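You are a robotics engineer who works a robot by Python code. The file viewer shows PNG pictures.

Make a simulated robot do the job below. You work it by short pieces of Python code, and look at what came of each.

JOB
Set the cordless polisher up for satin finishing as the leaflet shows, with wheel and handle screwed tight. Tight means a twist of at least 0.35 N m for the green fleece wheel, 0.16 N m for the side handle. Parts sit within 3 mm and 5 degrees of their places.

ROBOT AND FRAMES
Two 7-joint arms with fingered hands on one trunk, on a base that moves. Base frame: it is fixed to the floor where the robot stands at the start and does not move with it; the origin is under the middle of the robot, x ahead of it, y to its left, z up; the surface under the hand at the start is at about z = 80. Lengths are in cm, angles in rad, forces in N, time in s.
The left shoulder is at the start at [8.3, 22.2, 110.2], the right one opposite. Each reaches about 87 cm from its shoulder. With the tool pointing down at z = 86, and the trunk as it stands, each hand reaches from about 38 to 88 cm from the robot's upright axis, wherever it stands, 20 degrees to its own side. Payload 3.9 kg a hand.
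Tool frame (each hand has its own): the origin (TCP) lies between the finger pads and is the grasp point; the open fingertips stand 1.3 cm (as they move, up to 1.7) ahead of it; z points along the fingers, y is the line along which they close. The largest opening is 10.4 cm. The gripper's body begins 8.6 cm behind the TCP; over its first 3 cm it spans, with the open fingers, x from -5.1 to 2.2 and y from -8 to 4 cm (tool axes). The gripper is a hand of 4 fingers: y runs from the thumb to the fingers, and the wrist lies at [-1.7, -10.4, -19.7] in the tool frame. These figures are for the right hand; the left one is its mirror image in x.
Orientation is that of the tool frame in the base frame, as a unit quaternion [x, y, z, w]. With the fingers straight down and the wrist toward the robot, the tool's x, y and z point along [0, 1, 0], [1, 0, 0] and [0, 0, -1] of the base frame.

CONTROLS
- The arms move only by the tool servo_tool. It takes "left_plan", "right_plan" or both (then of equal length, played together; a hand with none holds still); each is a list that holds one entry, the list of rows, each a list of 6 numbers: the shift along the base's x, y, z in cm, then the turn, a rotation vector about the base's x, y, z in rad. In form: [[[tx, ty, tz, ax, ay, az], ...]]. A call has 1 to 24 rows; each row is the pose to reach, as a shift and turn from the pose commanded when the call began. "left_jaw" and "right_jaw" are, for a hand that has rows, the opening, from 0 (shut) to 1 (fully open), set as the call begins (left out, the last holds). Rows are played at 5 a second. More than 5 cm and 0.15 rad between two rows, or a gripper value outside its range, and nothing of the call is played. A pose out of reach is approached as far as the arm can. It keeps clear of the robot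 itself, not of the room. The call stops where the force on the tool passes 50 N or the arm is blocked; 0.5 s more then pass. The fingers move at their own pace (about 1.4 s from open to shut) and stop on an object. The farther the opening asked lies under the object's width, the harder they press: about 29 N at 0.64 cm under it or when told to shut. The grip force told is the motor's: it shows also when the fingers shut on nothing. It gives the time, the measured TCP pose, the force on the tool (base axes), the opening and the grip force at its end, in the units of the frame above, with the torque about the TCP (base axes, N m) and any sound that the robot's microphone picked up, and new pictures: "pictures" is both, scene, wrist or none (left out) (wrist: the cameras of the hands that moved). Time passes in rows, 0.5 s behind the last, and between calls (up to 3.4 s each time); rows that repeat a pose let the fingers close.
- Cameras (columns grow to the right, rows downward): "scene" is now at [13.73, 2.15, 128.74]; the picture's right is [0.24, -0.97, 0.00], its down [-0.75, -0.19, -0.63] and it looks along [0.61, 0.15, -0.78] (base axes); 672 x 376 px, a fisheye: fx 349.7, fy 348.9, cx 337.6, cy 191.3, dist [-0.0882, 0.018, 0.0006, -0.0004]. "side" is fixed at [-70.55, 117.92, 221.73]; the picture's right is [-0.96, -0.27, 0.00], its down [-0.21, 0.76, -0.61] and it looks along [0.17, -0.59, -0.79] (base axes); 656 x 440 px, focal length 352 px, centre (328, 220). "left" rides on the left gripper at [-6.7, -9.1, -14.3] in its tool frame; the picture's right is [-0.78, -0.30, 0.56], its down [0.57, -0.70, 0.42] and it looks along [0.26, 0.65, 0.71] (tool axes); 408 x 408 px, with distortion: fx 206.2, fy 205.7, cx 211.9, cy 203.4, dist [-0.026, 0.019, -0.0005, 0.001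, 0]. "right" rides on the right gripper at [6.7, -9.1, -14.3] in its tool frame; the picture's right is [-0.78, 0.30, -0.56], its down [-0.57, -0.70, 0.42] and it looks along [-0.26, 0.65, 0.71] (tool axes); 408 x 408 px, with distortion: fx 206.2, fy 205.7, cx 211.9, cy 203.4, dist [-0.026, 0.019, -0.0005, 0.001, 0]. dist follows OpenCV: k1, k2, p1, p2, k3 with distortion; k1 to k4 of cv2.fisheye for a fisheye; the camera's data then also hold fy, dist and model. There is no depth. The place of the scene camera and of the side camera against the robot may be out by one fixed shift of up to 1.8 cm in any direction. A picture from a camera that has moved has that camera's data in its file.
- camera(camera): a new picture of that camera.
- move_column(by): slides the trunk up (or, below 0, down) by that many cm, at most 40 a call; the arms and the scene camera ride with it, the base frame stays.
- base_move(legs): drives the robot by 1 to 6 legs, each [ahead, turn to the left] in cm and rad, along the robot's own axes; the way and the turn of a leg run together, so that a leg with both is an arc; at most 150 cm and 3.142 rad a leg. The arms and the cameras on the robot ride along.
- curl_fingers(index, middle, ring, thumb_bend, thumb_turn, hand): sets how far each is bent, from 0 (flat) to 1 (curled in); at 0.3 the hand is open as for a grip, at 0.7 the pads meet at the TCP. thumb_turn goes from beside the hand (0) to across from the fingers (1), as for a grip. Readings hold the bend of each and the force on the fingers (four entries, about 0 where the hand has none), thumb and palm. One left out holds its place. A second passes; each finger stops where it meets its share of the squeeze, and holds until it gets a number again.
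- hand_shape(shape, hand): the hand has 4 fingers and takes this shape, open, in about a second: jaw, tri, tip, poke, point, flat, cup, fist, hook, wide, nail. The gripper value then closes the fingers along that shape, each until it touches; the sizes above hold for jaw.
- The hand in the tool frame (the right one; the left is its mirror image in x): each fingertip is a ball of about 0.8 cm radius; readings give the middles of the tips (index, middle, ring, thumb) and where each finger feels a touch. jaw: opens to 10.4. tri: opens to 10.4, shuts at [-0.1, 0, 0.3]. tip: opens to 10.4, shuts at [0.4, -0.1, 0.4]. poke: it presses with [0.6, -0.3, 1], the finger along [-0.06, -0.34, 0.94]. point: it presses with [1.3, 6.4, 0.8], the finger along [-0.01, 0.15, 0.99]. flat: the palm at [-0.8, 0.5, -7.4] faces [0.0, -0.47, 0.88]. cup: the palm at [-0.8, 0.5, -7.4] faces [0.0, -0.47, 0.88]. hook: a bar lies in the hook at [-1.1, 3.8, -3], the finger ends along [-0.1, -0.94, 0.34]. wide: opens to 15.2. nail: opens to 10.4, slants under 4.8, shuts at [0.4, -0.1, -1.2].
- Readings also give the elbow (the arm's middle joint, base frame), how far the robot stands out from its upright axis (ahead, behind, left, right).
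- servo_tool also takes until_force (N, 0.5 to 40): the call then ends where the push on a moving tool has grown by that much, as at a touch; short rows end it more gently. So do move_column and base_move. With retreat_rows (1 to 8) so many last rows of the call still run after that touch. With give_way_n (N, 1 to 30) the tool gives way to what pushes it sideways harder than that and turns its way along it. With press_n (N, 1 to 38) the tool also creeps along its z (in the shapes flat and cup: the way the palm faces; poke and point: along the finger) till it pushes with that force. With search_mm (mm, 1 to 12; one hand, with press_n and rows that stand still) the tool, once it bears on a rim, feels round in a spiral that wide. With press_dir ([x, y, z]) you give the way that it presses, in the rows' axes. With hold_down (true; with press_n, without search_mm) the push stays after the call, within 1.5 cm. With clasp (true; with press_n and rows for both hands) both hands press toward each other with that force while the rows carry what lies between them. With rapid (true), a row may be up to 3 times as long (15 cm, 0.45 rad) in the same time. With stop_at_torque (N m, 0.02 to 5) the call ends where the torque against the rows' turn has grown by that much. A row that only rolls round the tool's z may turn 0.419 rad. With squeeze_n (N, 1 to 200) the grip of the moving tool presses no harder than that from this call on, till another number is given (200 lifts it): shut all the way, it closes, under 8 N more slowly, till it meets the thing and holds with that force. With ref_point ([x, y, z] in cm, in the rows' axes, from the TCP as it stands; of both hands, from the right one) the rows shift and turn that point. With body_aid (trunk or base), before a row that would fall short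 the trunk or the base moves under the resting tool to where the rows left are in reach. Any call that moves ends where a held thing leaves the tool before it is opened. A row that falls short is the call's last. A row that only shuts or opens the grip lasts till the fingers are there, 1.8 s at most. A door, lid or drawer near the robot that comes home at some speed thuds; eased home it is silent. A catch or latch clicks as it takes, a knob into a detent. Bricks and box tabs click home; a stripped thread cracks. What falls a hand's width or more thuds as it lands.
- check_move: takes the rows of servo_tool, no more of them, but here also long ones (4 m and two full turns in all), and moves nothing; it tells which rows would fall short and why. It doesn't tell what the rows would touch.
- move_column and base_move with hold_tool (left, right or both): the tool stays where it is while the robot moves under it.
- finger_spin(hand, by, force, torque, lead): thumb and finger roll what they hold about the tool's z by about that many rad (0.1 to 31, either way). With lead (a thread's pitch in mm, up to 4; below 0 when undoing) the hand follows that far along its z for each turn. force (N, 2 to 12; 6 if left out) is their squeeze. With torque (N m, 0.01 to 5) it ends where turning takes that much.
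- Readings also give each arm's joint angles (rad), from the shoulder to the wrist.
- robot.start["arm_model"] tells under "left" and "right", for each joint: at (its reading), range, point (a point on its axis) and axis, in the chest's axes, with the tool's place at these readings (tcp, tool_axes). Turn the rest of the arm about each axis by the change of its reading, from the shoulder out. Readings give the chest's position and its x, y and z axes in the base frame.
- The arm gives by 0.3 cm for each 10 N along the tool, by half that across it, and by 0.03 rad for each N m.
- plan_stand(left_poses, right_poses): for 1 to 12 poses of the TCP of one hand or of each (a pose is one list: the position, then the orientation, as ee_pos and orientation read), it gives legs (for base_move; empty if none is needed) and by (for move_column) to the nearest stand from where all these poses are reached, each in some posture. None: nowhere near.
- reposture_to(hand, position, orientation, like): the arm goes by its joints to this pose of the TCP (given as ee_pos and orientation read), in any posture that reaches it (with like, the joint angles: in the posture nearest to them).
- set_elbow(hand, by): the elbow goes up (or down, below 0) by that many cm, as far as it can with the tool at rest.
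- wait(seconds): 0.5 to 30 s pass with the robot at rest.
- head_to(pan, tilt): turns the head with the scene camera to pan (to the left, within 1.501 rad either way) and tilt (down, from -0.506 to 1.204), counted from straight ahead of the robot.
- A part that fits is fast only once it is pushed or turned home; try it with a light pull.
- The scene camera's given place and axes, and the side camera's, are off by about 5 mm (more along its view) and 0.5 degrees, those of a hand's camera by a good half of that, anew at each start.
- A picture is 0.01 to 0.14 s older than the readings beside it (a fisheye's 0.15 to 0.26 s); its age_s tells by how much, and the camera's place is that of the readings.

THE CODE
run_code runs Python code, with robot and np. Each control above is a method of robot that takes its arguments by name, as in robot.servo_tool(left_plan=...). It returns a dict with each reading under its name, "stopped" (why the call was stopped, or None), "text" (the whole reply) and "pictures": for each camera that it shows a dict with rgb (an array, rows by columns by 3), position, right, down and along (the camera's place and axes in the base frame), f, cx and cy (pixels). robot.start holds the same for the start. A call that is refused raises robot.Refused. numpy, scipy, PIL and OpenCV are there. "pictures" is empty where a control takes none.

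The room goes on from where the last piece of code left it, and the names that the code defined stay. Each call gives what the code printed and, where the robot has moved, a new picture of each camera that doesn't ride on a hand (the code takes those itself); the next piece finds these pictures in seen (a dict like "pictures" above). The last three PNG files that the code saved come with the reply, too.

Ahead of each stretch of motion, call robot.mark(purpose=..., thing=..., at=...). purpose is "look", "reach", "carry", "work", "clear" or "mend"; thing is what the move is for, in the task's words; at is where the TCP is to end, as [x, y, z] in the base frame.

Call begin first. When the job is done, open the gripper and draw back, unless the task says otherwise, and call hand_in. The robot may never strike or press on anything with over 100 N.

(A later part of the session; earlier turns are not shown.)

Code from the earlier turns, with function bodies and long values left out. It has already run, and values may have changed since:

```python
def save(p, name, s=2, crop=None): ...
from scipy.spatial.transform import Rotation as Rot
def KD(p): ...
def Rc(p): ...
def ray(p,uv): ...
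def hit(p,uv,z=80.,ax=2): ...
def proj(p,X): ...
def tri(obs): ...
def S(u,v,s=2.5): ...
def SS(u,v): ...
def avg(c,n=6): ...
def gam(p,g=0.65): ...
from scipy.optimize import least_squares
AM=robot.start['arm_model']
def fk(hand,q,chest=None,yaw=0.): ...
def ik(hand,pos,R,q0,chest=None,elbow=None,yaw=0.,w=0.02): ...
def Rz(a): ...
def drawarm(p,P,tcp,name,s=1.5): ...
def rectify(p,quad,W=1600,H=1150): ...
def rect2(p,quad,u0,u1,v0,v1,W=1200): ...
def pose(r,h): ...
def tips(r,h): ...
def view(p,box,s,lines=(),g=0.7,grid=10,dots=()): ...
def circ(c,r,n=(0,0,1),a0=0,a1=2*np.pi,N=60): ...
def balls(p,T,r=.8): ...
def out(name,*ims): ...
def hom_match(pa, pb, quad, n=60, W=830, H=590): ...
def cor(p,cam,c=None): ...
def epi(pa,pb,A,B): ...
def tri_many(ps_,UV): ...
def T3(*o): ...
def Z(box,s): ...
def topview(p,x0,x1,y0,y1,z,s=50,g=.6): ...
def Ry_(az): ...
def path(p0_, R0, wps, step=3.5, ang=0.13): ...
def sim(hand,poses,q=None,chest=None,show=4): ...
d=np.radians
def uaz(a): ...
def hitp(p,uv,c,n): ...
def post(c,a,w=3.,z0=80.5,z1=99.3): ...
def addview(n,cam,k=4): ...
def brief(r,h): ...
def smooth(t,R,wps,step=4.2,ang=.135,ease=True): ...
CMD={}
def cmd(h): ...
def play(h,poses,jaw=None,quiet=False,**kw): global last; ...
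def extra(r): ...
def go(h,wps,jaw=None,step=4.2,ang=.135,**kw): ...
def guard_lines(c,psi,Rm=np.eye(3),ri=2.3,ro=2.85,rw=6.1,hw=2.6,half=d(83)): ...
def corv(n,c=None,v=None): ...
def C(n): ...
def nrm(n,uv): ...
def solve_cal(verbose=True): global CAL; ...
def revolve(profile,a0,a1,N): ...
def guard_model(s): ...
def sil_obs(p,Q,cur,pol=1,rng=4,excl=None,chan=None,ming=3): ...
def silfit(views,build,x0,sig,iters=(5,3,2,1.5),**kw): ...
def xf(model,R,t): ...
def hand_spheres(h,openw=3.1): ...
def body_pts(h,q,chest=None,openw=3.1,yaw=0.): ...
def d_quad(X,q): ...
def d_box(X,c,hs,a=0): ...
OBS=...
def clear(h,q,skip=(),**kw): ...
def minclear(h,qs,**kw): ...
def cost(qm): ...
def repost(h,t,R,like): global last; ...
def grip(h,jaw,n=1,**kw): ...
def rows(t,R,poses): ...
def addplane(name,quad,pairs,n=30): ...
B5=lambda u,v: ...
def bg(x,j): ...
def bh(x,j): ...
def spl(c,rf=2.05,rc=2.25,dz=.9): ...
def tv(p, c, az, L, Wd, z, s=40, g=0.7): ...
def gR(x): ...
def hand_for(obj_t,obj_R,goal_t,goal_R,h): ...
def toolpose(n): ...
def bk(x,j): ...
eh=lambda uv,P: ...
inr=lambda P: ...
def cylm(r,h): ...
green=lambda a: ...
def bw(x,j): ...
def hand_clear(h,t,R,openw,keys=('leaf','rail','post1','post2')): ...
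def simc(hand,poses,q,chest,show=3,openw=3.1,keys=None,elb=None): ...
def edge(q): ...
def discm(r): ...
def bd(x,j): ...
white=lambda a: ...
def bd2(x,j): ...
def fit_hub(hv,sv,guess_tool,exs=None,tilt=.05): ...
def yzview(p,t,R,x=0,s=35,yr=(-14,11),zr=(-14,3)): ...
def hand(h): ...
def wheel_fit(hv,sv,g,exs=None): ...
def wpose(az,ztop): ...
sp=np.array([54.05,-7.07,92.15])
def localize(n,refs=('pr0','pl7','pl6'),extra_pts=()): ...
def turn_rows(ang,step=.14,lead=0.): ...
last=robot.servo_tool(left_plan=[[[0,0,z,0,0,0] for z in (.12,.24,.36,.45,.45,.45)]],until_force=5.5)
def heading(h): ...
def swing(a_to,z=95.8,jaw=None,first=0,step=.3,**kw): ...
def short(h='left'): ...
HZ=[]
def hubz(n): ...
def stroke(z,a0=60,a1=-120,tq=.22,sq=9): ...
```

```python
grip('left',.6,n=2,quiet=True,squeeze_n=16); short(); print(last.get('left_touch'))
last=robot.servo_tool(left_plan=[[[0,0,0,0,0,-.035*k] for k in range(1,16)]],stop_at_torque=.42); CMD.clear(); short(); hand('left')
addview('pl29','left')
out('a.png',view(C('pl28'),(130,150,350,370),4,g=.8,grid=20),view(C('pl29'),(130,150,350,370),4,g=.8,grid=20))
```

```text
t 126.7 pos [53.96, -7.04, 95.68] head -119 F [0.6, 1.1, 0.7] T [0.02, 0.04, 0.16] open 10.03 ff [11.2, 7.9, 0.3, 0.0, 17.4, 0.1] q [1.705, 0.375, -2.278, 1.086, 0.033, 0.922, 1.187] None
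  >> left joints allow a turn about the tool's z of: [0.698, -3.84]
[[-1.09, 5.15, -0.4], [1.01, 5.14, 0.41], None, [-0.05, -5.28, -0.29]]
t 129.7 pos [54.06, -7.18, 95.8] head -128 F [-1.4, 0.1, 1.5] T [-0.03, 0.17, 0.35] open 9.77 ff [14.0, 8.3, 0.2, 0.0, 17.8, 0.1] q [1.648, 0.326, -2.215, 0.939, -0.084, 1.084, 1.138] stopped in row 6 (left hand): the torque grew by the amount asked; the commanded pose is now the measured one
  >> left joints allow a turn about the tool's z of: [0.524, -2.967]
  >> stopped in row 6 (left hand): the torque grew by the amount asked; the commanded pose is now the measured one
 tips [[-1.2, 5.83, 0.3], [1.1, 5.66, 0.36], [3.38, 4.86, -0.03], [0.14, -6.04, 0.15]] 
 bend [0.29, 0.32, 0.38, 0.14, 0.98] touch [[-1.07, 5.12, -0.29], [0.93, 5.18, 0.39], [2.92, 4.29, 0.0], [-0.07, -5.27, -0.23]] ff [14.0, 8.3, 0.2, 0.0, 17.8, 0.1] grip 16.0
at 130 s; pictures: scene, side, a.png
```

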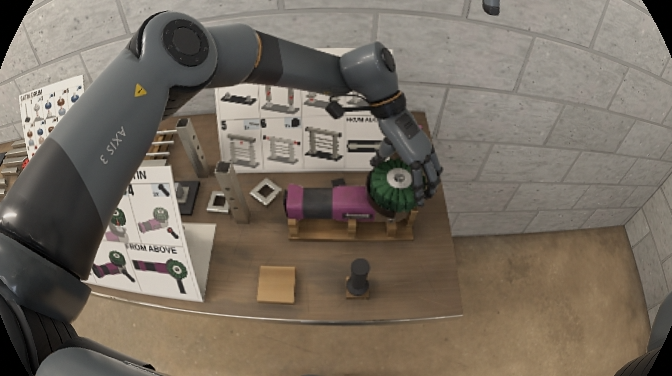

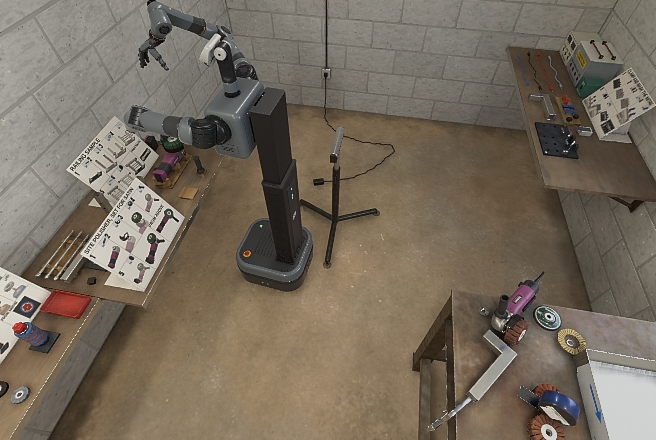

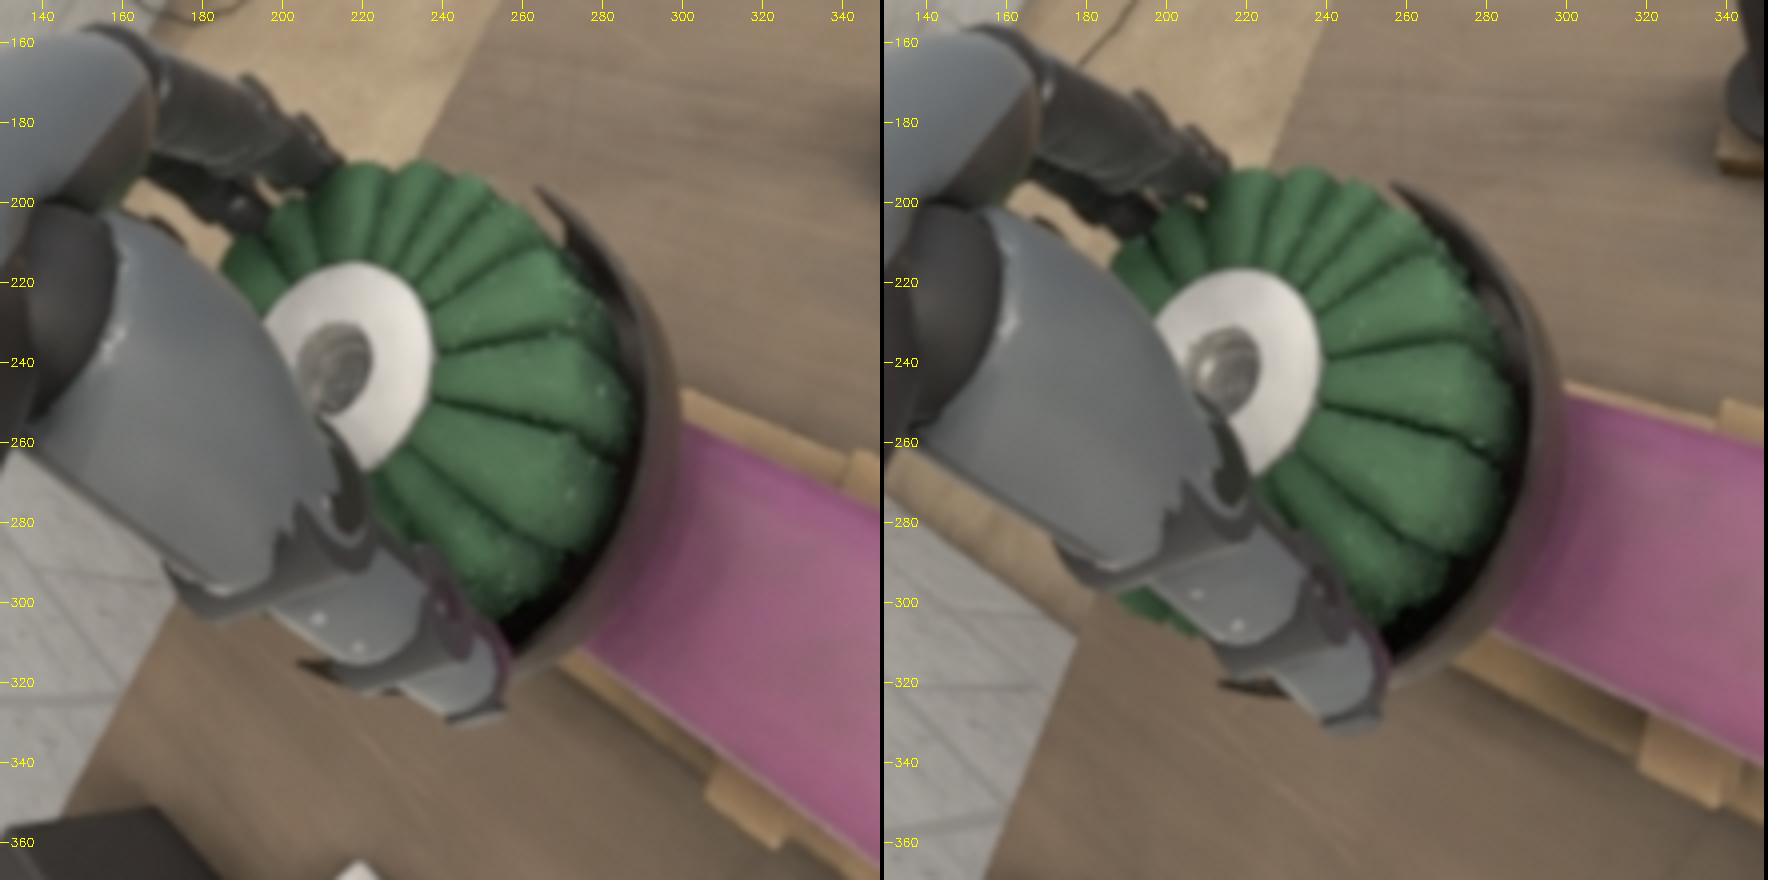

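```python
last=robot.servo_tool(left_plan=[[[0,0,0,0,0,-a] for a in (.015,.03,.03)]]); CMD.clear(); short(); hand('left')
```

```text
t 130.8 pos [54.11, -7.23, 95.61] head -129 F [-0.1, 0.4, 0.4] T [0.07, -0.09, 0.5] open 9.85 ff [10.5, 9.2, 0.1, 0.0, 17.4, 0.0] q [1.644, 0.316, -2.218, 0.916, -0.087, 1.108, 1.122] None
  >> left joints allow a turn about the tool's z of: [0.524, -2.967]
 tips [[-1.2, 5.83, 0.3], [1.1, 5.66, 0.36], [3.38, 4.86, -0.03], [-0.12, -6.06, 0.11]] 
 bend [0.3, 0.32, 0.38, 0.15, 0.97] touch [[-1.1, 5.13, -0.32], [1.02, 5.17, 0.36], None, [-0.13, -5.33, -0.18]] ff [10.5, 9.2, 0.1, 0.0, 17.4, 0.0] grip 15.7
at 131 s; pictures: scene, side
```

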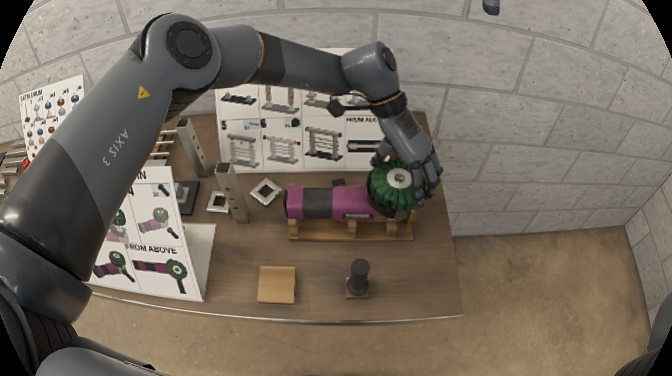

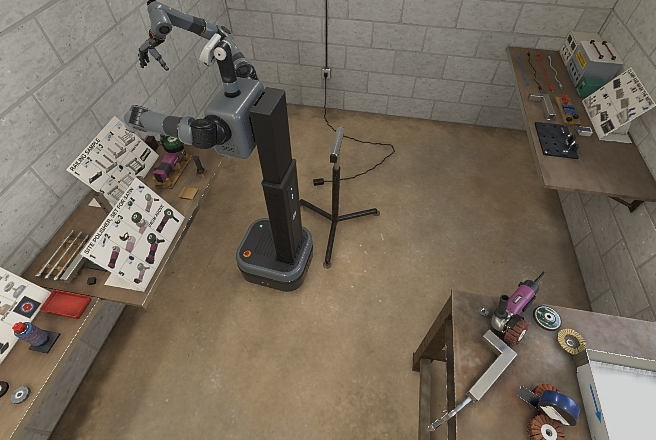

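```python
def handle_model(s):
    rc,hc,rb,hf,rf,tf=s  # origin top centre, axis +z up; cap radius/height, body radius, flange depth, radius, thickness
    Q1,c1=revolve([(.01,0),(rc,0),(rc,-hc),(rb,-hc-.2),(rb,-hf),(rf,-hf),(rf,-hf-tf),(.01,-hf-tf)],0,2*np.pi,41)
    return Q1,c1[1:7]
hd=np.array([37.5,-1.04,92.06]); HS=[1.7,.7,1.45,9.3,2.3,.5]
Ls=xf(handle_model(HS),np.eye(3),hd)[1]
out('a.png',view(C('pl6'),(300,325,390,408),9,Ls,g=.6),view(C('p0'),(370,215,425,295),9,Ls,g=.6),view(C('pr0'),(0,305,55,370),9,Ls,g=.6))
out('b.png',view(C('pl12'),(100,280,200,340),9,Ls,g=.6),view(C('pl7'),(140,340,230,400),9,Ls,g=.6))
bx=np.array([49.83,-6.54,87.9]); ba=uaz(d(6.3))
out('c.png',view(C('pl6'),(315,215,360,255),14,[circ(bx,.75,ba),circ(bx,.35,ba)],g=.7),view(C('p0'),(430,175,460,205),16,[circ(bx,.75,ba),circ(bx,.35,ba)]),view(C('pr0'),(92,255,125,288),15,[circ(bx,.75,ba),circ(bx,.35,ba)]))
```

```text
at 131 s; pictures: a.png, b.png, c.png
```

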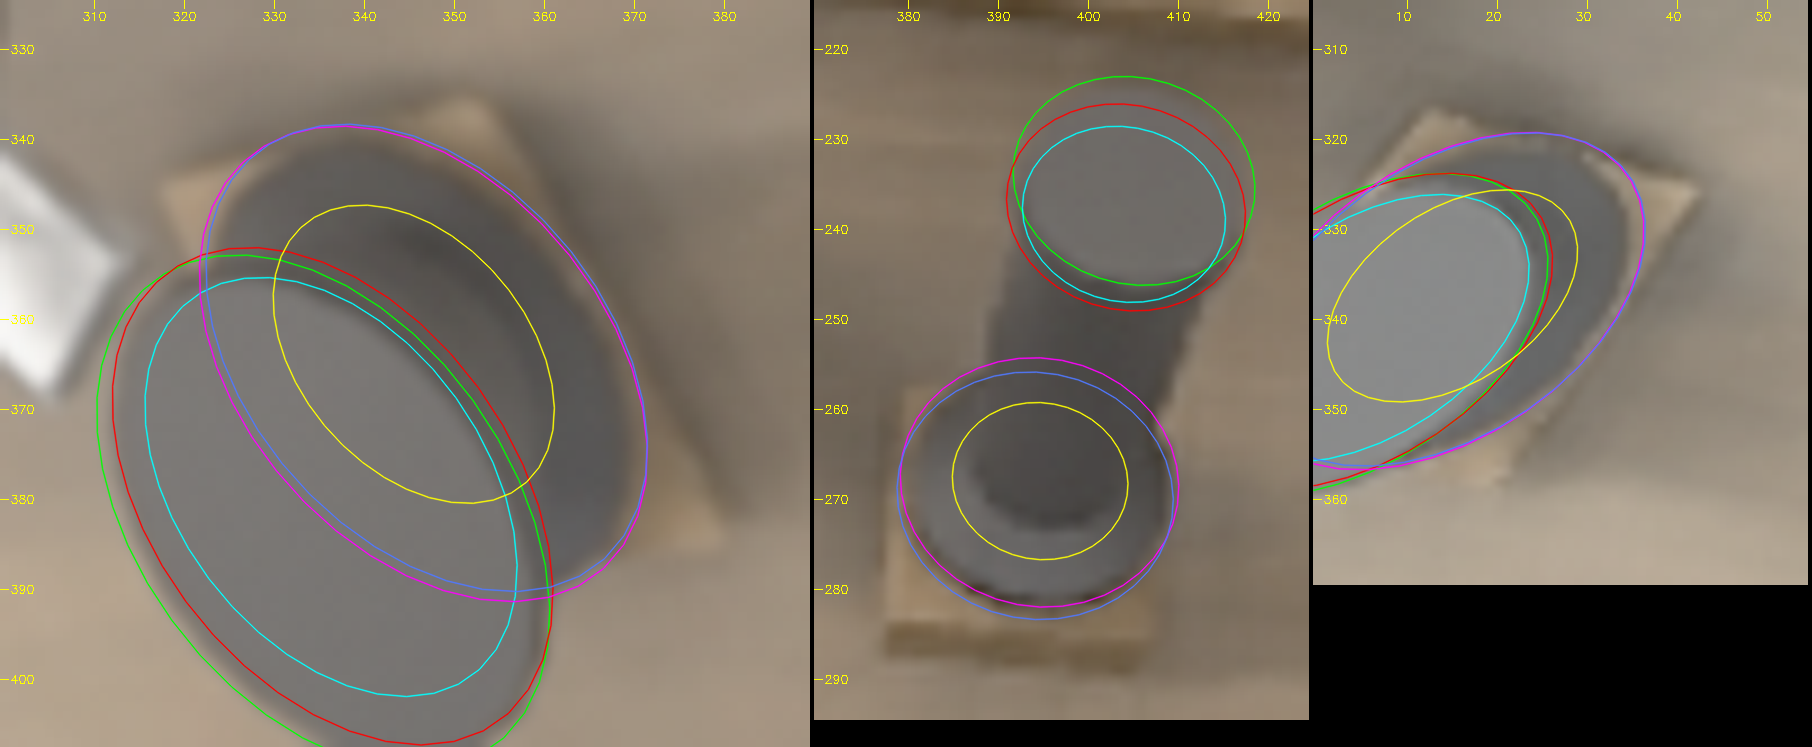

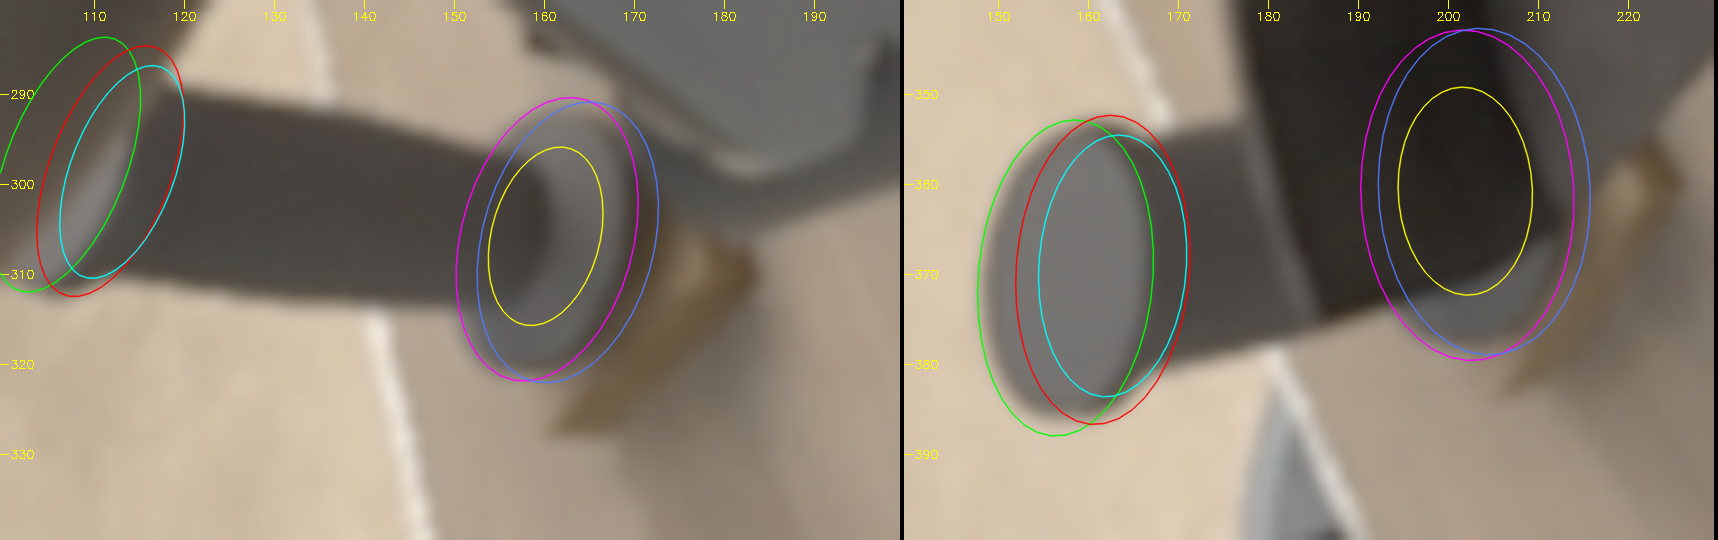

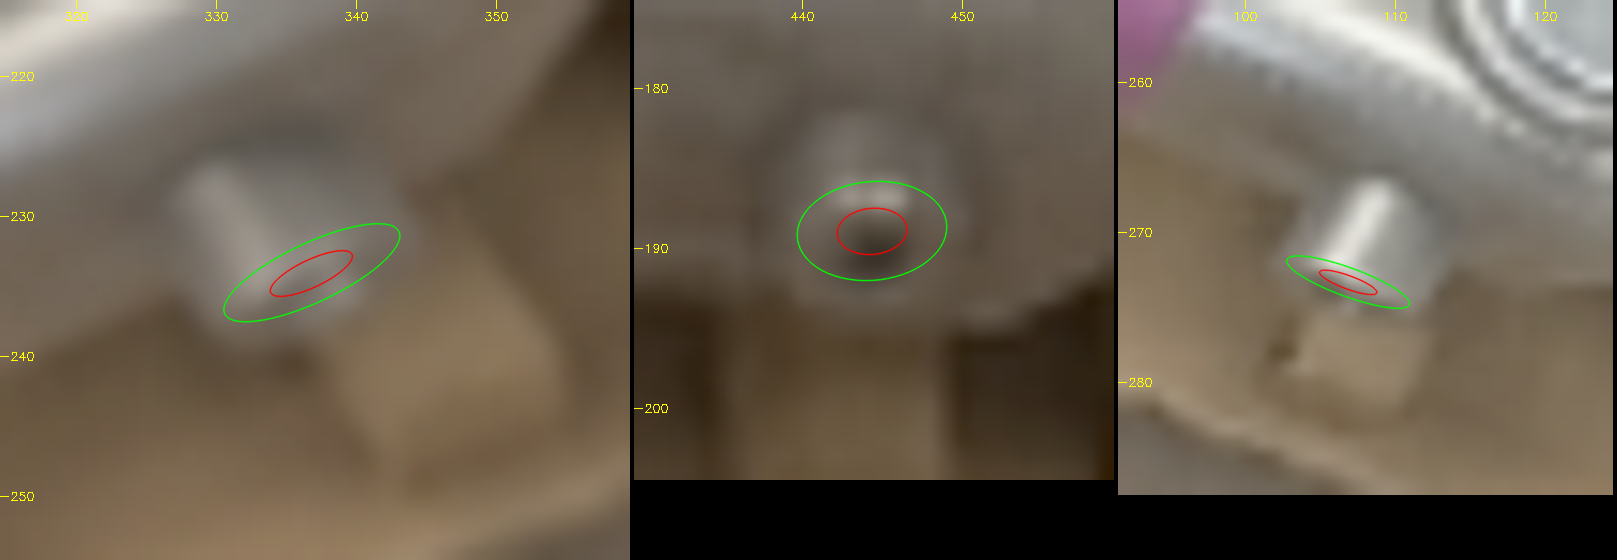

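```python
hd=np.array([37.5,-1.08,91.9]); bx=np.array([49.8,-6.55,87.78])
def Rh(phi,a=None):
    a=ba if a is None else a
    up=np.array([0,0,1.]); up=up-a*(up@a); up/=np.linalg.norm(up)
    y=-Rot.from_rotvec(a*phi).apply(up); return np.array([np.cross(y,a),y,a]).T
rng_=np.random.default_rng(0)
def iks(hand,p,R,chest,N=14):
    rg=np.array(AM[hand]['range']); mid=rg.mean(1); half=(rg[:,1]-rg[:,0])/2; sols=[]
    for k in range(N):
        def f(x):
            t,Rt,P=fk(hand,x,chest); return np.r_[t-p,30*Rot.from_matrix(Rt@R.T).as_rotvec(),.05*((x-mid)/half)**3]
        s=least_squares(f,mid+half*rng_.uniform(-.8,.8,7),bounds=(rg[:,0],rg[:,1]),max_nfev=60)
        if np.linalg.norm(s.fun[:6])<.05 and not any(np.abs(s.x-o).max()<.3 for o in sols): sols.append(s.x)
    return sols
ch=np.array([0,0,129.7]); tp=bx-ba*9.3
for ph in [-90,-45,0,45,90,120]:
    print('phi',ph)
    for q in iks('right',tp,Rh(d(ph)),ch):
        P=fk('right',q,ch)[2]; print('   ',q,'elb',P[3].round(0),'wr',P[5].round(0))
print(last['right_joint angles'])
```

```text
phi -90
    [-0.06  0.3  -1.14  1.68  1.66  1.67  0.18] elb [  6. -28. 101.] wr [20.  1. 86.]
    [-0.33  0.07 -0.79  1.28 -1.91 -1.36 -2.56] elb [ -1. -22. 102.] wr [20.  1. 86.]
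    [-0.49 -0.1  -0.57  1.3  -2.22 -1.18 -2.47] elb [ -4. -17. 103.] wr [20.  1. 86.]
    [ 0.1   0.32 -1.38  1.3  -1.23 -1.81 -2.56] elb [ 11. -29. 102.] wr [20.  1. 86.]
phi -45
    [ 0.49  0.55 -1.5   1.95  2.6   1.84  0.99] elb [ 22. -34. 107.] wr [20. -1. 94.]
    [-0.68 -0.06 -0.67  2.    1.71  0.79  0.37] elb [ -9. -17. 106.] wr [20. -1. 94.]
    [-0.17  0.36 -1.12  1.65 -1.17 -1.36 -2.22] elb [  3. -30. 102.] wr [20. -1. 94.]
    [-0.3   0.31 -0.9   2.    2.    1.26  0.52] elb [ -1. -29. 102.] wr [20. -1. 94.]
    [-0.72 -0.16 -0.59  1.62 -1.89 -0.71 -2.25] elb [ -9. -14. 106.] wr [20. -1. 94.]
    [ 1.34  0.08 -2.21  1.72 -2.62  1.83  1.87] elb [ 36. -16. 121.] wr [20. -1. 94.]
phi 0
    [-0.95 -0.33 -0.33  2.   -2.86  0.33 -0.78] elb [-12. -10. 110.] wr [21. -8. 98.]
    [-0.24  0.6  -0.8   2.19  2.63  0.96  1.  ] elb [  2. -37. 105.] wr [21. -8. 98.]
    [ 0.13  0.78 -1.11  2.19  2.68  1.18  1.33] elb [ 12. -41. 108.] wr [21. -8. 98.]
    [ 1.54  0.18 -2.31  2.02 -2.86  1.51  2.66] elb [ 37. -17. 127.] wr [21. -8. 98.]
    [-0.65  0.11 -0.73  1.91 -0.98 -0.56 -2.25] elb [-10. -22. 105.] wr [21. -8. 98.]
    [ 0.31  0.8  -1.57  1.99 -0.67 -1.24 -1.34] elb [ 16. -40. 109.] wr [21. -8. 98.]
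phi 45
    [ 0.08  1.   -1.06  2.22  2.54  0.57  2.2 ] elb [ 11. -45. 112.] wr [ 22. -16.  96.]
    [ 0.43  1.02 -1.64  1.94 -1.15 -0.76 -0.18] elb [ 18. -45. 114.] wr [ 22. -16.  96.]
    [-0.54  0.46 -0.73  1.99 -0.49 -0.18 -1.73] elb [ -7. -32. 106.] wr [ 22. -16.  96.]
    [-0.68  0.16 -0.36  1.89 -1.88  0.37 -0.56] elb [-10. -24. 106.] wr [ 22. -16.  96.]
    [-0.02  0.93 -1.16  1.92 -1.25 -0.48 -0.39] elb [  8. -44. 110.] wr [ 22. -16.  96.]
    [-0.46  0.57 -0.51  1.95 -2.39  0.16  0.37] elb [ -4. -36. 107.] wr [ 22. -16.  96.]
    [-0.82 -0.15 -0.45  2.18  0.63 -0.63  2.93] elb [-11. -15. 108.] wr [ 22. -16.  96.]
    [-0.51  0.5  -0.5   1.92 -2.13  0.16  0.02] elb [ -6. -34. 106.] wr [ 22. -16.  96.]
phi 90
    [-0.52  0.46 -0.38  1.97  2.34 -0.46  2.55] elb [ -6. -33. 106.] wr [ 22. -20.  89.]
    [-0.56  0.32 -0.55  1.73 -0.56  0.56 -1.07] elb [ -7. -29. 105.] wr [ 22. -20.  89.]
    [ 0.09  0.95 -1.14  1.71 -2.26 -0.69  1.31] elb [ 11. -44. 111.] wr [ 22. -20.  89.]
    [-0.49  0.48 -0.68  1.8  -0.18  0.46 -1.35] elb [ -6. -33. 106.] wr [ 22. -20.  89.]
    [-0.24  0.82 -0.98  1.99  0.83  0.47 -2.11] elb [  2. -42. 109.] wr [ 22. -20.  89.]
    [ 0.61  0.96 -1.83  1.67 -1.75 -1.06  1.11] elb [ 22. -43. 115.] wr [ 22. -20.  89.]
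    [-0.64  0.06 -0.32  1.66 -1.03  0.77 -0.8 ] elb [ -8. -22. 105.] wr [ 22. -20.  89.]
phi 120
    [-0.46  0.32 -0.63  1.57 -0.15  0.87 -1.  ] elb [ -5. -29. 104.] wr [ 22. -20.  84.]
    [-0.16  0.72 -1.08  1.74  0.64  0.92 -1.53] elb [  4. -39. 106.] wr [ 22. -20.  84.]
    [ 0.36  0.84 -1.54  1.45 -2.05 -1.26  1.68] elb [ 17. -41. 110.] wr [ 22. -20.  84.]
    [ 0.04  0.8  -1.08  1.5  -2.43 -1.04  1.86] elb [ 10. -41. 108.] wr [ 22. -20.  84.]
    [-0.57 -0.11 -0.21  1.44 -0.85  1.11 -0.61] elb [ -6. -18. 104.] wr [ 22. -20.  84.]
[1.553, 1.141, -0.667, 1.789, -1.761, 1.831, -2.229]
at 131 s; pictures: none, as the robot has not moved
```

```python
OBS['wheel']=lambda X:d_box(X,np.array([54.05,-7.05,93.6]),np.array([5.6,5.6,2.6]),0)
OBS.pop('handle',None)
t,R=pose(last,'right'); hp=np.array([hd[0],hd[1],89.7]); LT=9.2
for hdg,ph in [(40,70),(75,70),(96,60),(120,50)]:
    print('== heading',hdg,'phi',ph)
    Rp=Ry_(d(hdg)); Rf=Rh(d(ph)); pf=bx-ba*(LT+2.)
    Rm=Rot.from_rotvec(Rot.from_matrix(Rf@Rp.T).as_rotvec()*.5).as_matrix()@Rp
    Pa=smooth(t,R,[(hp+[2,-2,16],Ry_(d(hdg*.8))),(hp+[0,0,6],Rp),(hp,Rp)])
    Pb=smooth(hp,Rp,[(hp+[0,0,3.5],Rp),(np.array([37,-4.5,93.]),Rm),(pf,Rf)])
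    qs=simc('right',Pa+Pb,np.array(last['right_joint angles']),ch,show=6,openw=4)
    ck=Pa[1::2]+[Pa[-1]]+Pb[1::2]+[Pb[-1]]
    print(robot.check_move(right_plan=[rows(t,R,ck[:24])])['text'].split('\n')[0])
```

```text
== heading 40 phi 70
0 [ 48.67 -10.03 134.42] err 0.0 [ 1.52  1.17 -0.7   1.87 -1.74  1.76 -2.21] elb [ 29. -41. 139.] {}
6 [ 40.97  -4.36 111.5 ] err 0.0 [ 1.13  1.21 -0.93  2.34 -2.02  1.27 -2.19] elb [ 27. -44. 131.] {}
12 [37.5  -1.08 89.7 ] err 0.0 [ 0.84  0.97 -1.32  2.16 -2.6   0.92 -2.25] elb [ 27. -42. 120.] {'pol': 6.2, 'wheel': 4.7}
18 [37.16 -2.9  93.12] err 0.0 [ 2.07  0.23 -2.27  2.33 -2.86  1.17 -1.17] elb [ 35. -14. 143.] {'wheel': 6.4}
24 [37.34 -5.87 91.79] err 0.0 [ 2.   -0.4  -2.51  2.22 -2.86  1.73 -1.36] elb [ 29.  -1. 133.] {}
25 [37.57 -6.3  91.05] err 1.4 [ 1.93 -0.4  -2.53  2.18 -2.86  1.78 -1.5 ] elb [ 29.  -1. 131.] {}
26 [37.85 -6.73 90.18] err 3.1 [ 1.88 -0.4  -2.54  2.14 -2.86  1.81 -1.64] elb [ 30.  -1. 130.] {}
27 [38.16 -7.16 89.24] err 5.0 [ 1.84 -0.4  -2.56  2.11 -2.86  1.82 -1.77] elb [ 30.  -2. 129.] {'table': 7.8}
28 [38.51 -7.59 88.24] err 7.1 [ 1.82 -0.4  -2.57  2.08 -2.86  1.82 -1.89] elb [ 30.  -2. 129.] {'table': 7.4}
29 [38.67 -7.78 87.78] err 8.0 [ 1.81 -0.4  -2.57  2.07 -2.86  1.82 -1.95] elb [ 30.  -2. 129.] {'table': 7.2}
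right hand would fall short: row 11, 12, 13, 14, 15, 16 (row 11: the arm would meet the robot's body; short by 0.4 cm and 0.087 rad; another posture of the arm reaches the last pose; with body_aid the robot looks for a place from which the rows are in reach)
== heading 75 phi 70
0 [ 48.67 -10.03 134.42] err 0.0 [ 1.5   1.18 -0.68  1.87 -1.73  1.75 -2.24] elb [ 29. -42. 139.] {}
6 [ 40.97  -4.36 111.5 ] err 0.0 [ 0.98  1.26 -0.84  2.25 -1.79  1.07 -2.77] elb [ 25. -46. 129.] {}
12 [37.5  -1.08 89.7 ] err 0.0 [ 1.61  0.85 -2.11  1.94 -1.98  0.14 -2.78] elb [ 35. -34. 135.] {'pol': 6.8, 'wheel': 5.7}
18 [37.1  -3.33 93.1 ] err 0.0 [ 1.34  1.05 -1.78  2.37 -2.86  0.74 -2.64] elb [ 31. -40. 131.] {'wheel': 7.3}
19 [37.02 -3.99 93.05] err 0.7 [ 0.97  1.14 -1.48  2.4  -2.86  0.78 -3.  ] elb [ 27. -44. 125.] {'wheel': 7.5}
20 [37.   -4.56 92.99] err 3.2 [ 1.1   1.14 -1.57  2.41 -2.86  0.8  -3.  ] elb [ 28. -44. 127.] {'wheel': 7.0}
21 [37.06 -5.07 92.74] err 5.7 [ 1.22  1.11 -1.66  2.42 -2.86  0.84 -3.  ] elb [ 30. -42. 129.] {'wheel': 6.7}
22 [37.21 -5.57 92.21] err 8.3 [ 1.34  1.06 -1.74  2.42 -2.86  0.89 -3.  ] elb [ 31. -40. 131.] {'wheel': 6.4}
23 [37.44 -6.07 91.45] err 10.9 [ 1.44  0.98 -1.81  2.41 -2.86  0.95 -3.  ] elb [ 33. -38. 132.] {'wheel': 6.3}
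24 [37.74 -6.57 90.52] err 13.5 [ 1.53  0.87 -1.87  2.38 -2.86  1.03 -3.  ] elb [ 35. -35. 134.] {'wheel': 6.3}
25 [38.09 -7.07 89.45] err 5.4 [ 1.9  -0.4  -2.53  2.15 -2.86  1.77 -1.78] elb [ 30.  -1. 131.] {}
26 [38.48 -7.56 88.31] err 7.1 [ 1.82 -0.4  -2.57  2.09 -2.86  1.81 -1.9 ] elb [ 30.  -2. 129.] {'table': 7.3}
27 [38.67 -7.78 87.78] err 8.0 [ 1.81 -0.4  -2.57  2.07 -2.86  1.82 -1.95] elb [ 30.  -2. 129.] {'table': 7.2}
right hand would fall short: row 11, 12, 13, 14, 15 (row 11: joint 5, 7 at its end (1 is at the shoulder); short by 0.7 cm and 0.14 rad; another posture of the arm reaches the last pose; with body_aid the robot looks for a place from which the rows are in reach)
== heading 96 phi 60
0 [ 48.9  -10.21 135.16] err 0.0 [ 1.52  1.18 -0.68  1.85 -1.73  1.75 -2.26] elb [ 29. -41. 139.] {}
6 [ 42.66  -5.77 117.72] err 0.0 [ 1.02  1.27 -0.7   2.17 -1.61  1.17 -2.9 ] elb [ 25. -46. 130.] {}
7 [ 41.73  -5.   114.38] err 0.6 [ 1.13  1.33 -0.95  2.19 -1.56  0.99 -3.  ] elb [ 25. -46. 132.] {}
8 [ 40.82  -4.24 110.95] err 2.5 [ 1.49  1.35 -1.43  2.23 -1.57  0.74 -3.  ] elb [ 26. -45. 138.] {}
9 [ 39.93  -3.46 107.45] err 3.9 [ 1.91  1.23 -1.99  2.24 -1.58  0.41 -3.  ] elb [ 28. -40. 144.] {}
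10 [ 39.01  -2.62 103.83] err 4.5 [ 2.14  0.97 -2.34  2.2  -1.58  0.06 -3.  ] elb [ 30. -34. 148.] {}
12 [37.5  -1.08 95.72] err 0.0 [ 2.18  0.49 -2.49  1.93 -2.2  -0.38 -2.34] elb [ 34. -21. 148.] {'wheel': 7.8}
18 [37.29 -2.15 93.16] err 0.0 [ 1.88  0.79 -2.19  2.15 -2.51  0.22 -2.58] elb [ 35. -30. 142.] {}
22 [37.02 -4.85 92.89] err 2.3 [ 1.46  1.01 -1.89  2.39 -2.86  0.77 -3.  ] elb [ 33. -39. 133.] {}
23 [37.15 -5.39 92.43] err 5.0 [ 1.53  0.93 -1.93  2.4  -2.86  0.86 -3.  ] elb [ 34. -36. 134.] {}
24 [37.37 -5.94 91.68] err 7.7 [ 1.59  0.83 -1.96  2.38 -2.86  0.97 -3.  ] elb [ 35. -34. 135.] {'wheel': 7.8}
25 [37.68 -6.48 90.71] err 3.3 [ 2.09 -0.4  -2.45  2.24 -2.86  1.55 -1.78] elb [ 28.   0. 135.] {}
26 [38.05 -7.01 89.58] err 4.2 [ 1.96 -0.4  -2.51  2.18 -2.86  1.64 -1.92] elb [ 29.  -1. 132.] {'table': 7.0}
27 [38.47 -7.54 88.35] err 5.5 [ 1.84 -0.4  -2.56  2.1  -2.86  1.72 -2.05] elb [ 30.  -2. 129.] {'table': 6.0}
28 [38.67 -7.78 87.78] err 6.3 [ 1.82 -0.4  -2.57  2.08 -2.86  1.74 -2.1 ] elb [ 30.  -2. 129.] {'table': 5.9}
right hand would fall short: row 5, 6, 7, 8, 9, 10, 11, 12, 13, 14, 15, 16 (row 5: joint 7 at its end (1 is at the shoulder); short by 7.4 cm and 0.297 rad; another posture of the arm reaches the last pose; with body_aid the robot looks for a place from which the rows are in reach)
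== heading 120 phi 50
0 [ 49.02 -10.28 135.42] err 0.0 [ 1.52  1.17 -0.68  1.84 -1.73  1.75 -2.27] elb [ 29. -41. 139.] {}
6 [ 43.89  -6.73 121.81] err 0.0 [ 1.06  1.27 -0.63  2.09 -1.52  1.25 -2.96] elb [ 26. -46. 131.] {}
7 [ 43.1   -6.12 119.22] err 1.8 [ 1.02  1.22 -0.65  2.13 -1.57  1.23 -3.  ] elb [ 26. -45. 130.] {}
8 [ 42.34  -5.5  116.57] err 4.3 [ 1.16  1.27 -0.89  2.19 -1.56  1.08 -3.  ] elb [ 26. -45. 132.] {}
9 [ 41.59  -4.89 113.86] err 6.4 [ 1.47  1.32 -1.31  2.24 -1.57  0.84 -3.  ] elb [ 27. -44. 137.] {}
10 [ 40.86  -4.27 111.09] err 8.0 [ 2.04  1.22 -2.03  2.28 -1.58  0.4  -3.  ] elb [ 27. -40. 146.] {}
12 [ 39.43  -3.02 105.42] err 0.0 [ 2.45  0.65 -2.51  2.04 -2.52 -0.51 -1.95] elb [ 28. -23. 155.] {}
18 [37.5  -1.08 92.49] err 0.0 [ 2.07  0.39 -2.43  1.78 -2.61 -0.55 -2.28] elb [ 35. -18. 144.] {'wheel': 7.5}
24 [37.01 -4.28 93.02] err 0.0 [ 1.9   0.74 -2.21  2.32 -2.82  0.5  -2.78] elb [ 35. -29. 142.] {}
25 [37.02 -4.84 92.89] err 0.2 [ 1.72  0.85 -2.12  2.37 -2.86  0.67 -3.  ] elb [ 35. -33. 138.] {}
26 [37.15 -5.39 92.43] err 2.7 [ 1.74  0.77 -2.11  2.37 -2.86  0.82 -3.  ] elb [ 36. -31. 138.] {}
27 [37.37 -5.93 91.69] err 5.1 [ 1.74  0.66 -2.11  2.36 -2.86  0.96 -3.  ] elb [ 37. -28. 137.] {}
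28 [37.68 -6.47 90.72] err 2.7 [ 2.16 -0.4  -2.43  2.26 -2.86  1.4  -1.94] elb [ 27.   1. 136.] {'table': 7.2}
29 [38.05 -7.01 89.58] err 3.0 [ 2.   -0.4  -2.5   2.19 -2.86  1.53 -2.07] elb [ 29.  -0. 133.] {'table': 6.0}
30 [38.47 -7.54 88.35] err 3.8 [ 1.86 -0.4  -2.57  2.11 -2.86  1.64 -2.19] elb [ 30.  -1. 130.] {'table': 4.9}
31 [38.67 -7.78 87.78] err 4.4 [ 1.83 -0.4  -2.57  2.09 -2.86  1.67 -2.24] elb [ 30.  -2. 129.] {'table': 4.8}
right hand would fall short: row 4, 5, 6, 7, 8, 9, 10, 11, 12, 13, 14, 15, 16, 17, 18 (row 4: joint 7 at its end (1 is at the shoulder); short by 1.7 cm and 0.087 rad; another posture of the arm reaches the last pose; with body_aid the robot looks for a place from which the rows are in reach)
at 131 s; pictures: scene, side
```

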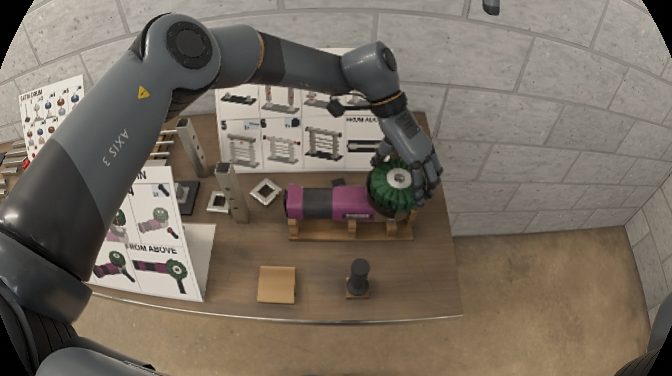

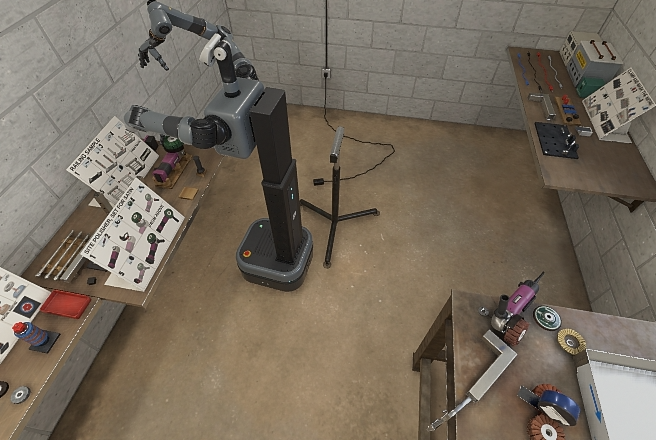

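```python
qr=np.array(last['right_joint angles']); best={}
for hdg,ph in [(50,45),(70,45),(90,45)]:
    print('== heading',hdg,'phi',ph)
    Rp=Ry_(d(hdg)); Rf=Rh(d(ph)); pf=bx-ba*(LT+2.)
    Rm=Rot.from_rotvec(Rot.from_matrix(Rf@Rp.T).as_rotvec()*.5).as_matrix()@Rp
    q1,e=ik('right',hp+[0,0,10],Rp,np.array([.6,1.1,-1.1,2.2,.8,-1.,.5]),chest=ch,elbow=np.array([20,-45,120]),w=.002); best[hdg]=q1
    Pa=smooth(hp+[0,0,10],Rp,[(hp,Rp)])
    Pb=smooth(hp,Rp,[(hp+[0,0,3.5],Rp),(np.array([37,-4.5,93.]),Rm),(pf,Rf)])
    qs=simc('right',Pa+Pb,q1,ch,show=4,openw=4)
qs=simc('right',[(bx-ba*LT,Rh(d(a))) for a in range(45,121,15)],qs[-1],ch,show=1,openw=4)
qs=simc('right',[(bx-ba*LT,Rh(d(a))) for a in range(120,-91,-15)],qs[-1],ch,show=2,openw=4)
t,R=cmd('left')
PL=smooth(t,R,[(t+[0,0,5],R),(np.array([56,12,112.]),Ry_(d(-95))),(np.array([52,42,120.]),Ry_(d(-50)))])
print(len(PL),robot.check_move(left_plan=[rows(t,R,PL)])['text'])
qs=simc('left',PL,np.array(last['left_joint angles']),ch,show=3,openw=12)
```

```text
== heading 50 phi 45
0 [37.5  -1.08 97.87] err 0.0 [ 0.63  1.02 -1.24  2.47  0.44 -1.06  0.77] elb [ 23. -44. 117.] {'wheel': 5.8}
4 [37.5  -1.08 92.48] err 0.0 [ 0.54  0.97 -1.31  2.35  0.31 -0.97  0.76] elb [ 21. -43. 115.] {'pol': 6.9, 'wheel': 4.9}
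8 [37.28 -2.19 93.16] err 0.0 [ 0.61  0.95 -1.47  2.39  0.04 -1.09  0.52] elb [ 23. -43. 115.] {'wheel': 6.2}
12 [37.   -4.33 93.02] err 0.0 [ 0.64  0.98 -1.67  2.38 -0.32 -1.13  0.26] elb [ 22. -43. 116.] {'wheel': 7.5}
16 [37.4  -5.99 91.6 ] err 0.0 [ 0.65  1.01 -1.84  2.25 -0.69 -1.07  0.04] elb [ 22. -44. 116.] {}
20 [38.52 -7.6  88.21] err 0.0 [ 0.66  1.01 -1.93  2.   -1.07 -0.96 -0.07] elb [ 22. -44. 116.] {'table': 3.5}
21 [38.67 -7.78 87.78] err 0.0 [ 0.66  1.01 -1.94  1.96 -1.11 -0.94 -0.08] elb [ 22. -44. 116.] {'table': 2.8}
== heading 70 phi 45
0 [37.5  -1.08 97.87] err 0.0 [ 0.61  1.03 -1.12  2.44  0.8  -0.96  0.27] elb [ 23. -44. 118.] {'wheel': 6.4}
4 [37.5  -1.08 92.42] err 0.0 [ 0.53  0.97 -1.19  2.33  0.69 -0.88  0.22] elb [ 21. -43. 115.] {'pol': 7.2, 'wheel': 6.1}
8 [37.26 -2.31 93.15] err 0.0 [ 0.54  0.97 -1.33  2.41  0.29 -1.    0.07] elb [ 21. -43. 115.] {'wheel': 6.9}
12 [37.   -4.55 92.99] err 0.0 [ 0.49  1.02 -1.51  2.41 -0.19 -1.01 -0.13] elb [ 19. -44. 115.] {}
16 [37.57 -6.3  91.05] err 0.0 [ 0.43  1.05 -1.64  2.24 -0.71 -0.9  -0.24] elb [ 17. -45. 115.] {'table': 7.4}
20 [38.67 -7.78 87.78] err 0.0 [ 0.43  1.04 -1.69  1.96 -1.18 -0.81 -0.17] elb [ 17. -45. 115.] {'table': 2.8}
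== heading 90 phi 45
0 [37.5  -1.08 97.87] err 0.0 [ 0.65  0.99 -1.02  2.36  1.19 -1.   -0.24] elb [ 24. -43. 118.] {'wheel': 7.5}
4 [37.5  -1.08 92.54] err 0.0 [ 0.58  0.94 -1.1   2.26  1.1  -0.94 -0.3 ] elb [ 23. -43. 115.] {'pol': 7.9, 'wheel': 7.0}
8 [37.2  -2.65 93.13] err 0.0 [ 0.51  0.97 -1.24  2.42  0.52 -1.   -0.36] elb [ 21. -44. 115.] {'wheel': 8.0}
12 [37.06 -5.07 92.73] err 0.0 [ 0.35  1.03 -1.41  2.42 -0.16 -0.95 -0.51] elb [ 16. -45. 114.] {}
16 [38.09 -7.07 89.45] err 0.0 [ 0.2   1.04 -1.45  2.12 -0.92 -0.71 -0.42] elb [ 12. -46. 113.] {'table': 5.1}
18 [38.67 -7.78 87.78] err 0.0 [ 0.21  1.02 -1.45  1.96 -1.24 -0.67 -0.25] elb [ 13. -45. 113.] {'table': 2.8}
0 [40.66 -7.56 87.78] err 0.0 [ 0.24  1.01 -1.43  1.93 -1.2  -0.64 -0.26] elb [ 13. -45. 113.] {'table': 2.8, 'wheel': 6.6}
1 [40.66 -7.56 87.78] err 0.0 [ 0.23  1.03 -1.37  1.85 -1.58 -0.57  0.32] elb [ 13. -45. 113.] {'table': 3.5, 'wheel': 6.7}
2 [40.66 -7.56 87.78] err 0.0 [ 0.33  1.03 -1.46  1.78 -1.82 -0.71  0.81] elb [ 16. -45. 114.] {'table': 4.4, 'wheel': 6.8}
3 [40.66 -7.56 87.78] err 0.0 [ 0.37  0.99 -1.52  1.68 -1.95 -0.89  1.17] elb [ 17. -44. 113.] {'table': 4.3, 'wheel': 6.9}
4 [40.66 -7.56 87.78] err 0.0 [ 0.38  0.92 -1.54  1.57 -2.02 -1.08  1.44] elb [ 17. -43. 112.] {'table': 4.3, 'wheel': 6.8}
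5 [40.66 -7.56 87.78] err 0.0 [ 0.36  0.84 -1.54  1.45 -2.05 -1.26  1.69] elb [ 17. -41. 110.] {'table': 3.5, 'wheel': 6.7}
0 [40.66 -7.56 87.78] err 0.0 [ 0.36  0.84 -1.54  1.45 -2.05 -1.26  1.69] elb [ 17. -41. 110.] {'table': 3.5, 'wheel': 6.7}
2 [40.66 -7.56 87.78] err 0.0 [ 0.38  0.99 -1.53  1.68 -1.94 -0.9   1.16] elb [ 17. -44. 113.] {'table': 4.3, 'wheel': 6.9}
4 [40.66 -7.56 87.78] err 0.0 [ 0.31  1.04 -1.47  1.86 -1.53 -0.64  0.33] elb [ 15. -45. 114.] {'table': 3.5, 'wheel': 6.7}
6 [40.66 -7.56 87.78] err 0.0 [ 0.4   0.97 -1.63  1.99 -0.89 -0.88 -0.65] elb [ 17. -44. 113.] {'table': 2.4, 'wheel': 6.6}
8 [40.66 -7.56 87.78] err 0.0 [ 0.45  0.81 -1.71  1.99 -0.61 -1.3  -1.24] elb [ 19. -40. 110.] {'table': 2.4, 'wheel': 6.7}
10 [40.66 -7.56 87.78] err 0.0 [ 0.47  0.61 -1.75  1.85 -0.54 -1.67 -1.65] elb [ 20. -36. 107.] {'table': 1.2, 'wheel': 6.9}
12 [40.66 -7.56 87.78] err 0.0 [ 0.46  0.45 -1.77  1.62 -0.6  -1.93 -2.02] elb [ 20. -31. 105.] {'table': 1.5, 'wheel': 7.2}
14 [40.66 -7.56 87.78] err 0.0 [ 0.34  0.35 -1.68  1.33 -0.89 -2.01 -2.46] elb [ 17. -29. 103.] {'table': 2.1, 'wheel': 6.6}
16 every row is in reach
left fingertips at the last pose, as now bent (base frame): [[54.7, 36.8, 119.7], [56.4, 38.4, 119.7], [57.7, 40.5, 120.1], [48.1, 46.7, 120.0]]
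0 [54.11 -7.23 97.97] err 0.0 [ 1.66  0.34 -2.19  0.93 -0.11  1.13  1.15] elb [ 38.  20. 132.] {'pol': 6.2, 'wheel': 0.5}
3 [ 54.77  -2.47 106.17] err 0.0 [ 1.8   0.65 -2.12  1.25 -0.19  1.01  1.37] elb [ 37.  27. 139.] {}
6 [ 55.97  10.29 111.37] err 0.0 [ 1.85  1.07 -2.14  1.47 -0.29  0.97  1.52] elb [ 31.  38. 142.] {}
9 [ 55.59  21.16 115.28] err 0.0 [ 1.9   1.39 -2.14  1.56 -0.42  0.99  1.7 ] elb [ 24.  44. 143.] {}
12 [ 54.06  32.42 118.41] err 0.0 [ 1.9   1.68 -2.11  1.56 -0.56  1.05  1.87] elb [ 17.  48. 142.] {}
15 [ 52.  42. 120.] err 0.0 [ 1.86  1.86 -2.04  1.49 -0.65  1.11  1.96] elb [ 12.  49. 140.] {}
at 131 s; pictures: scene, side
```

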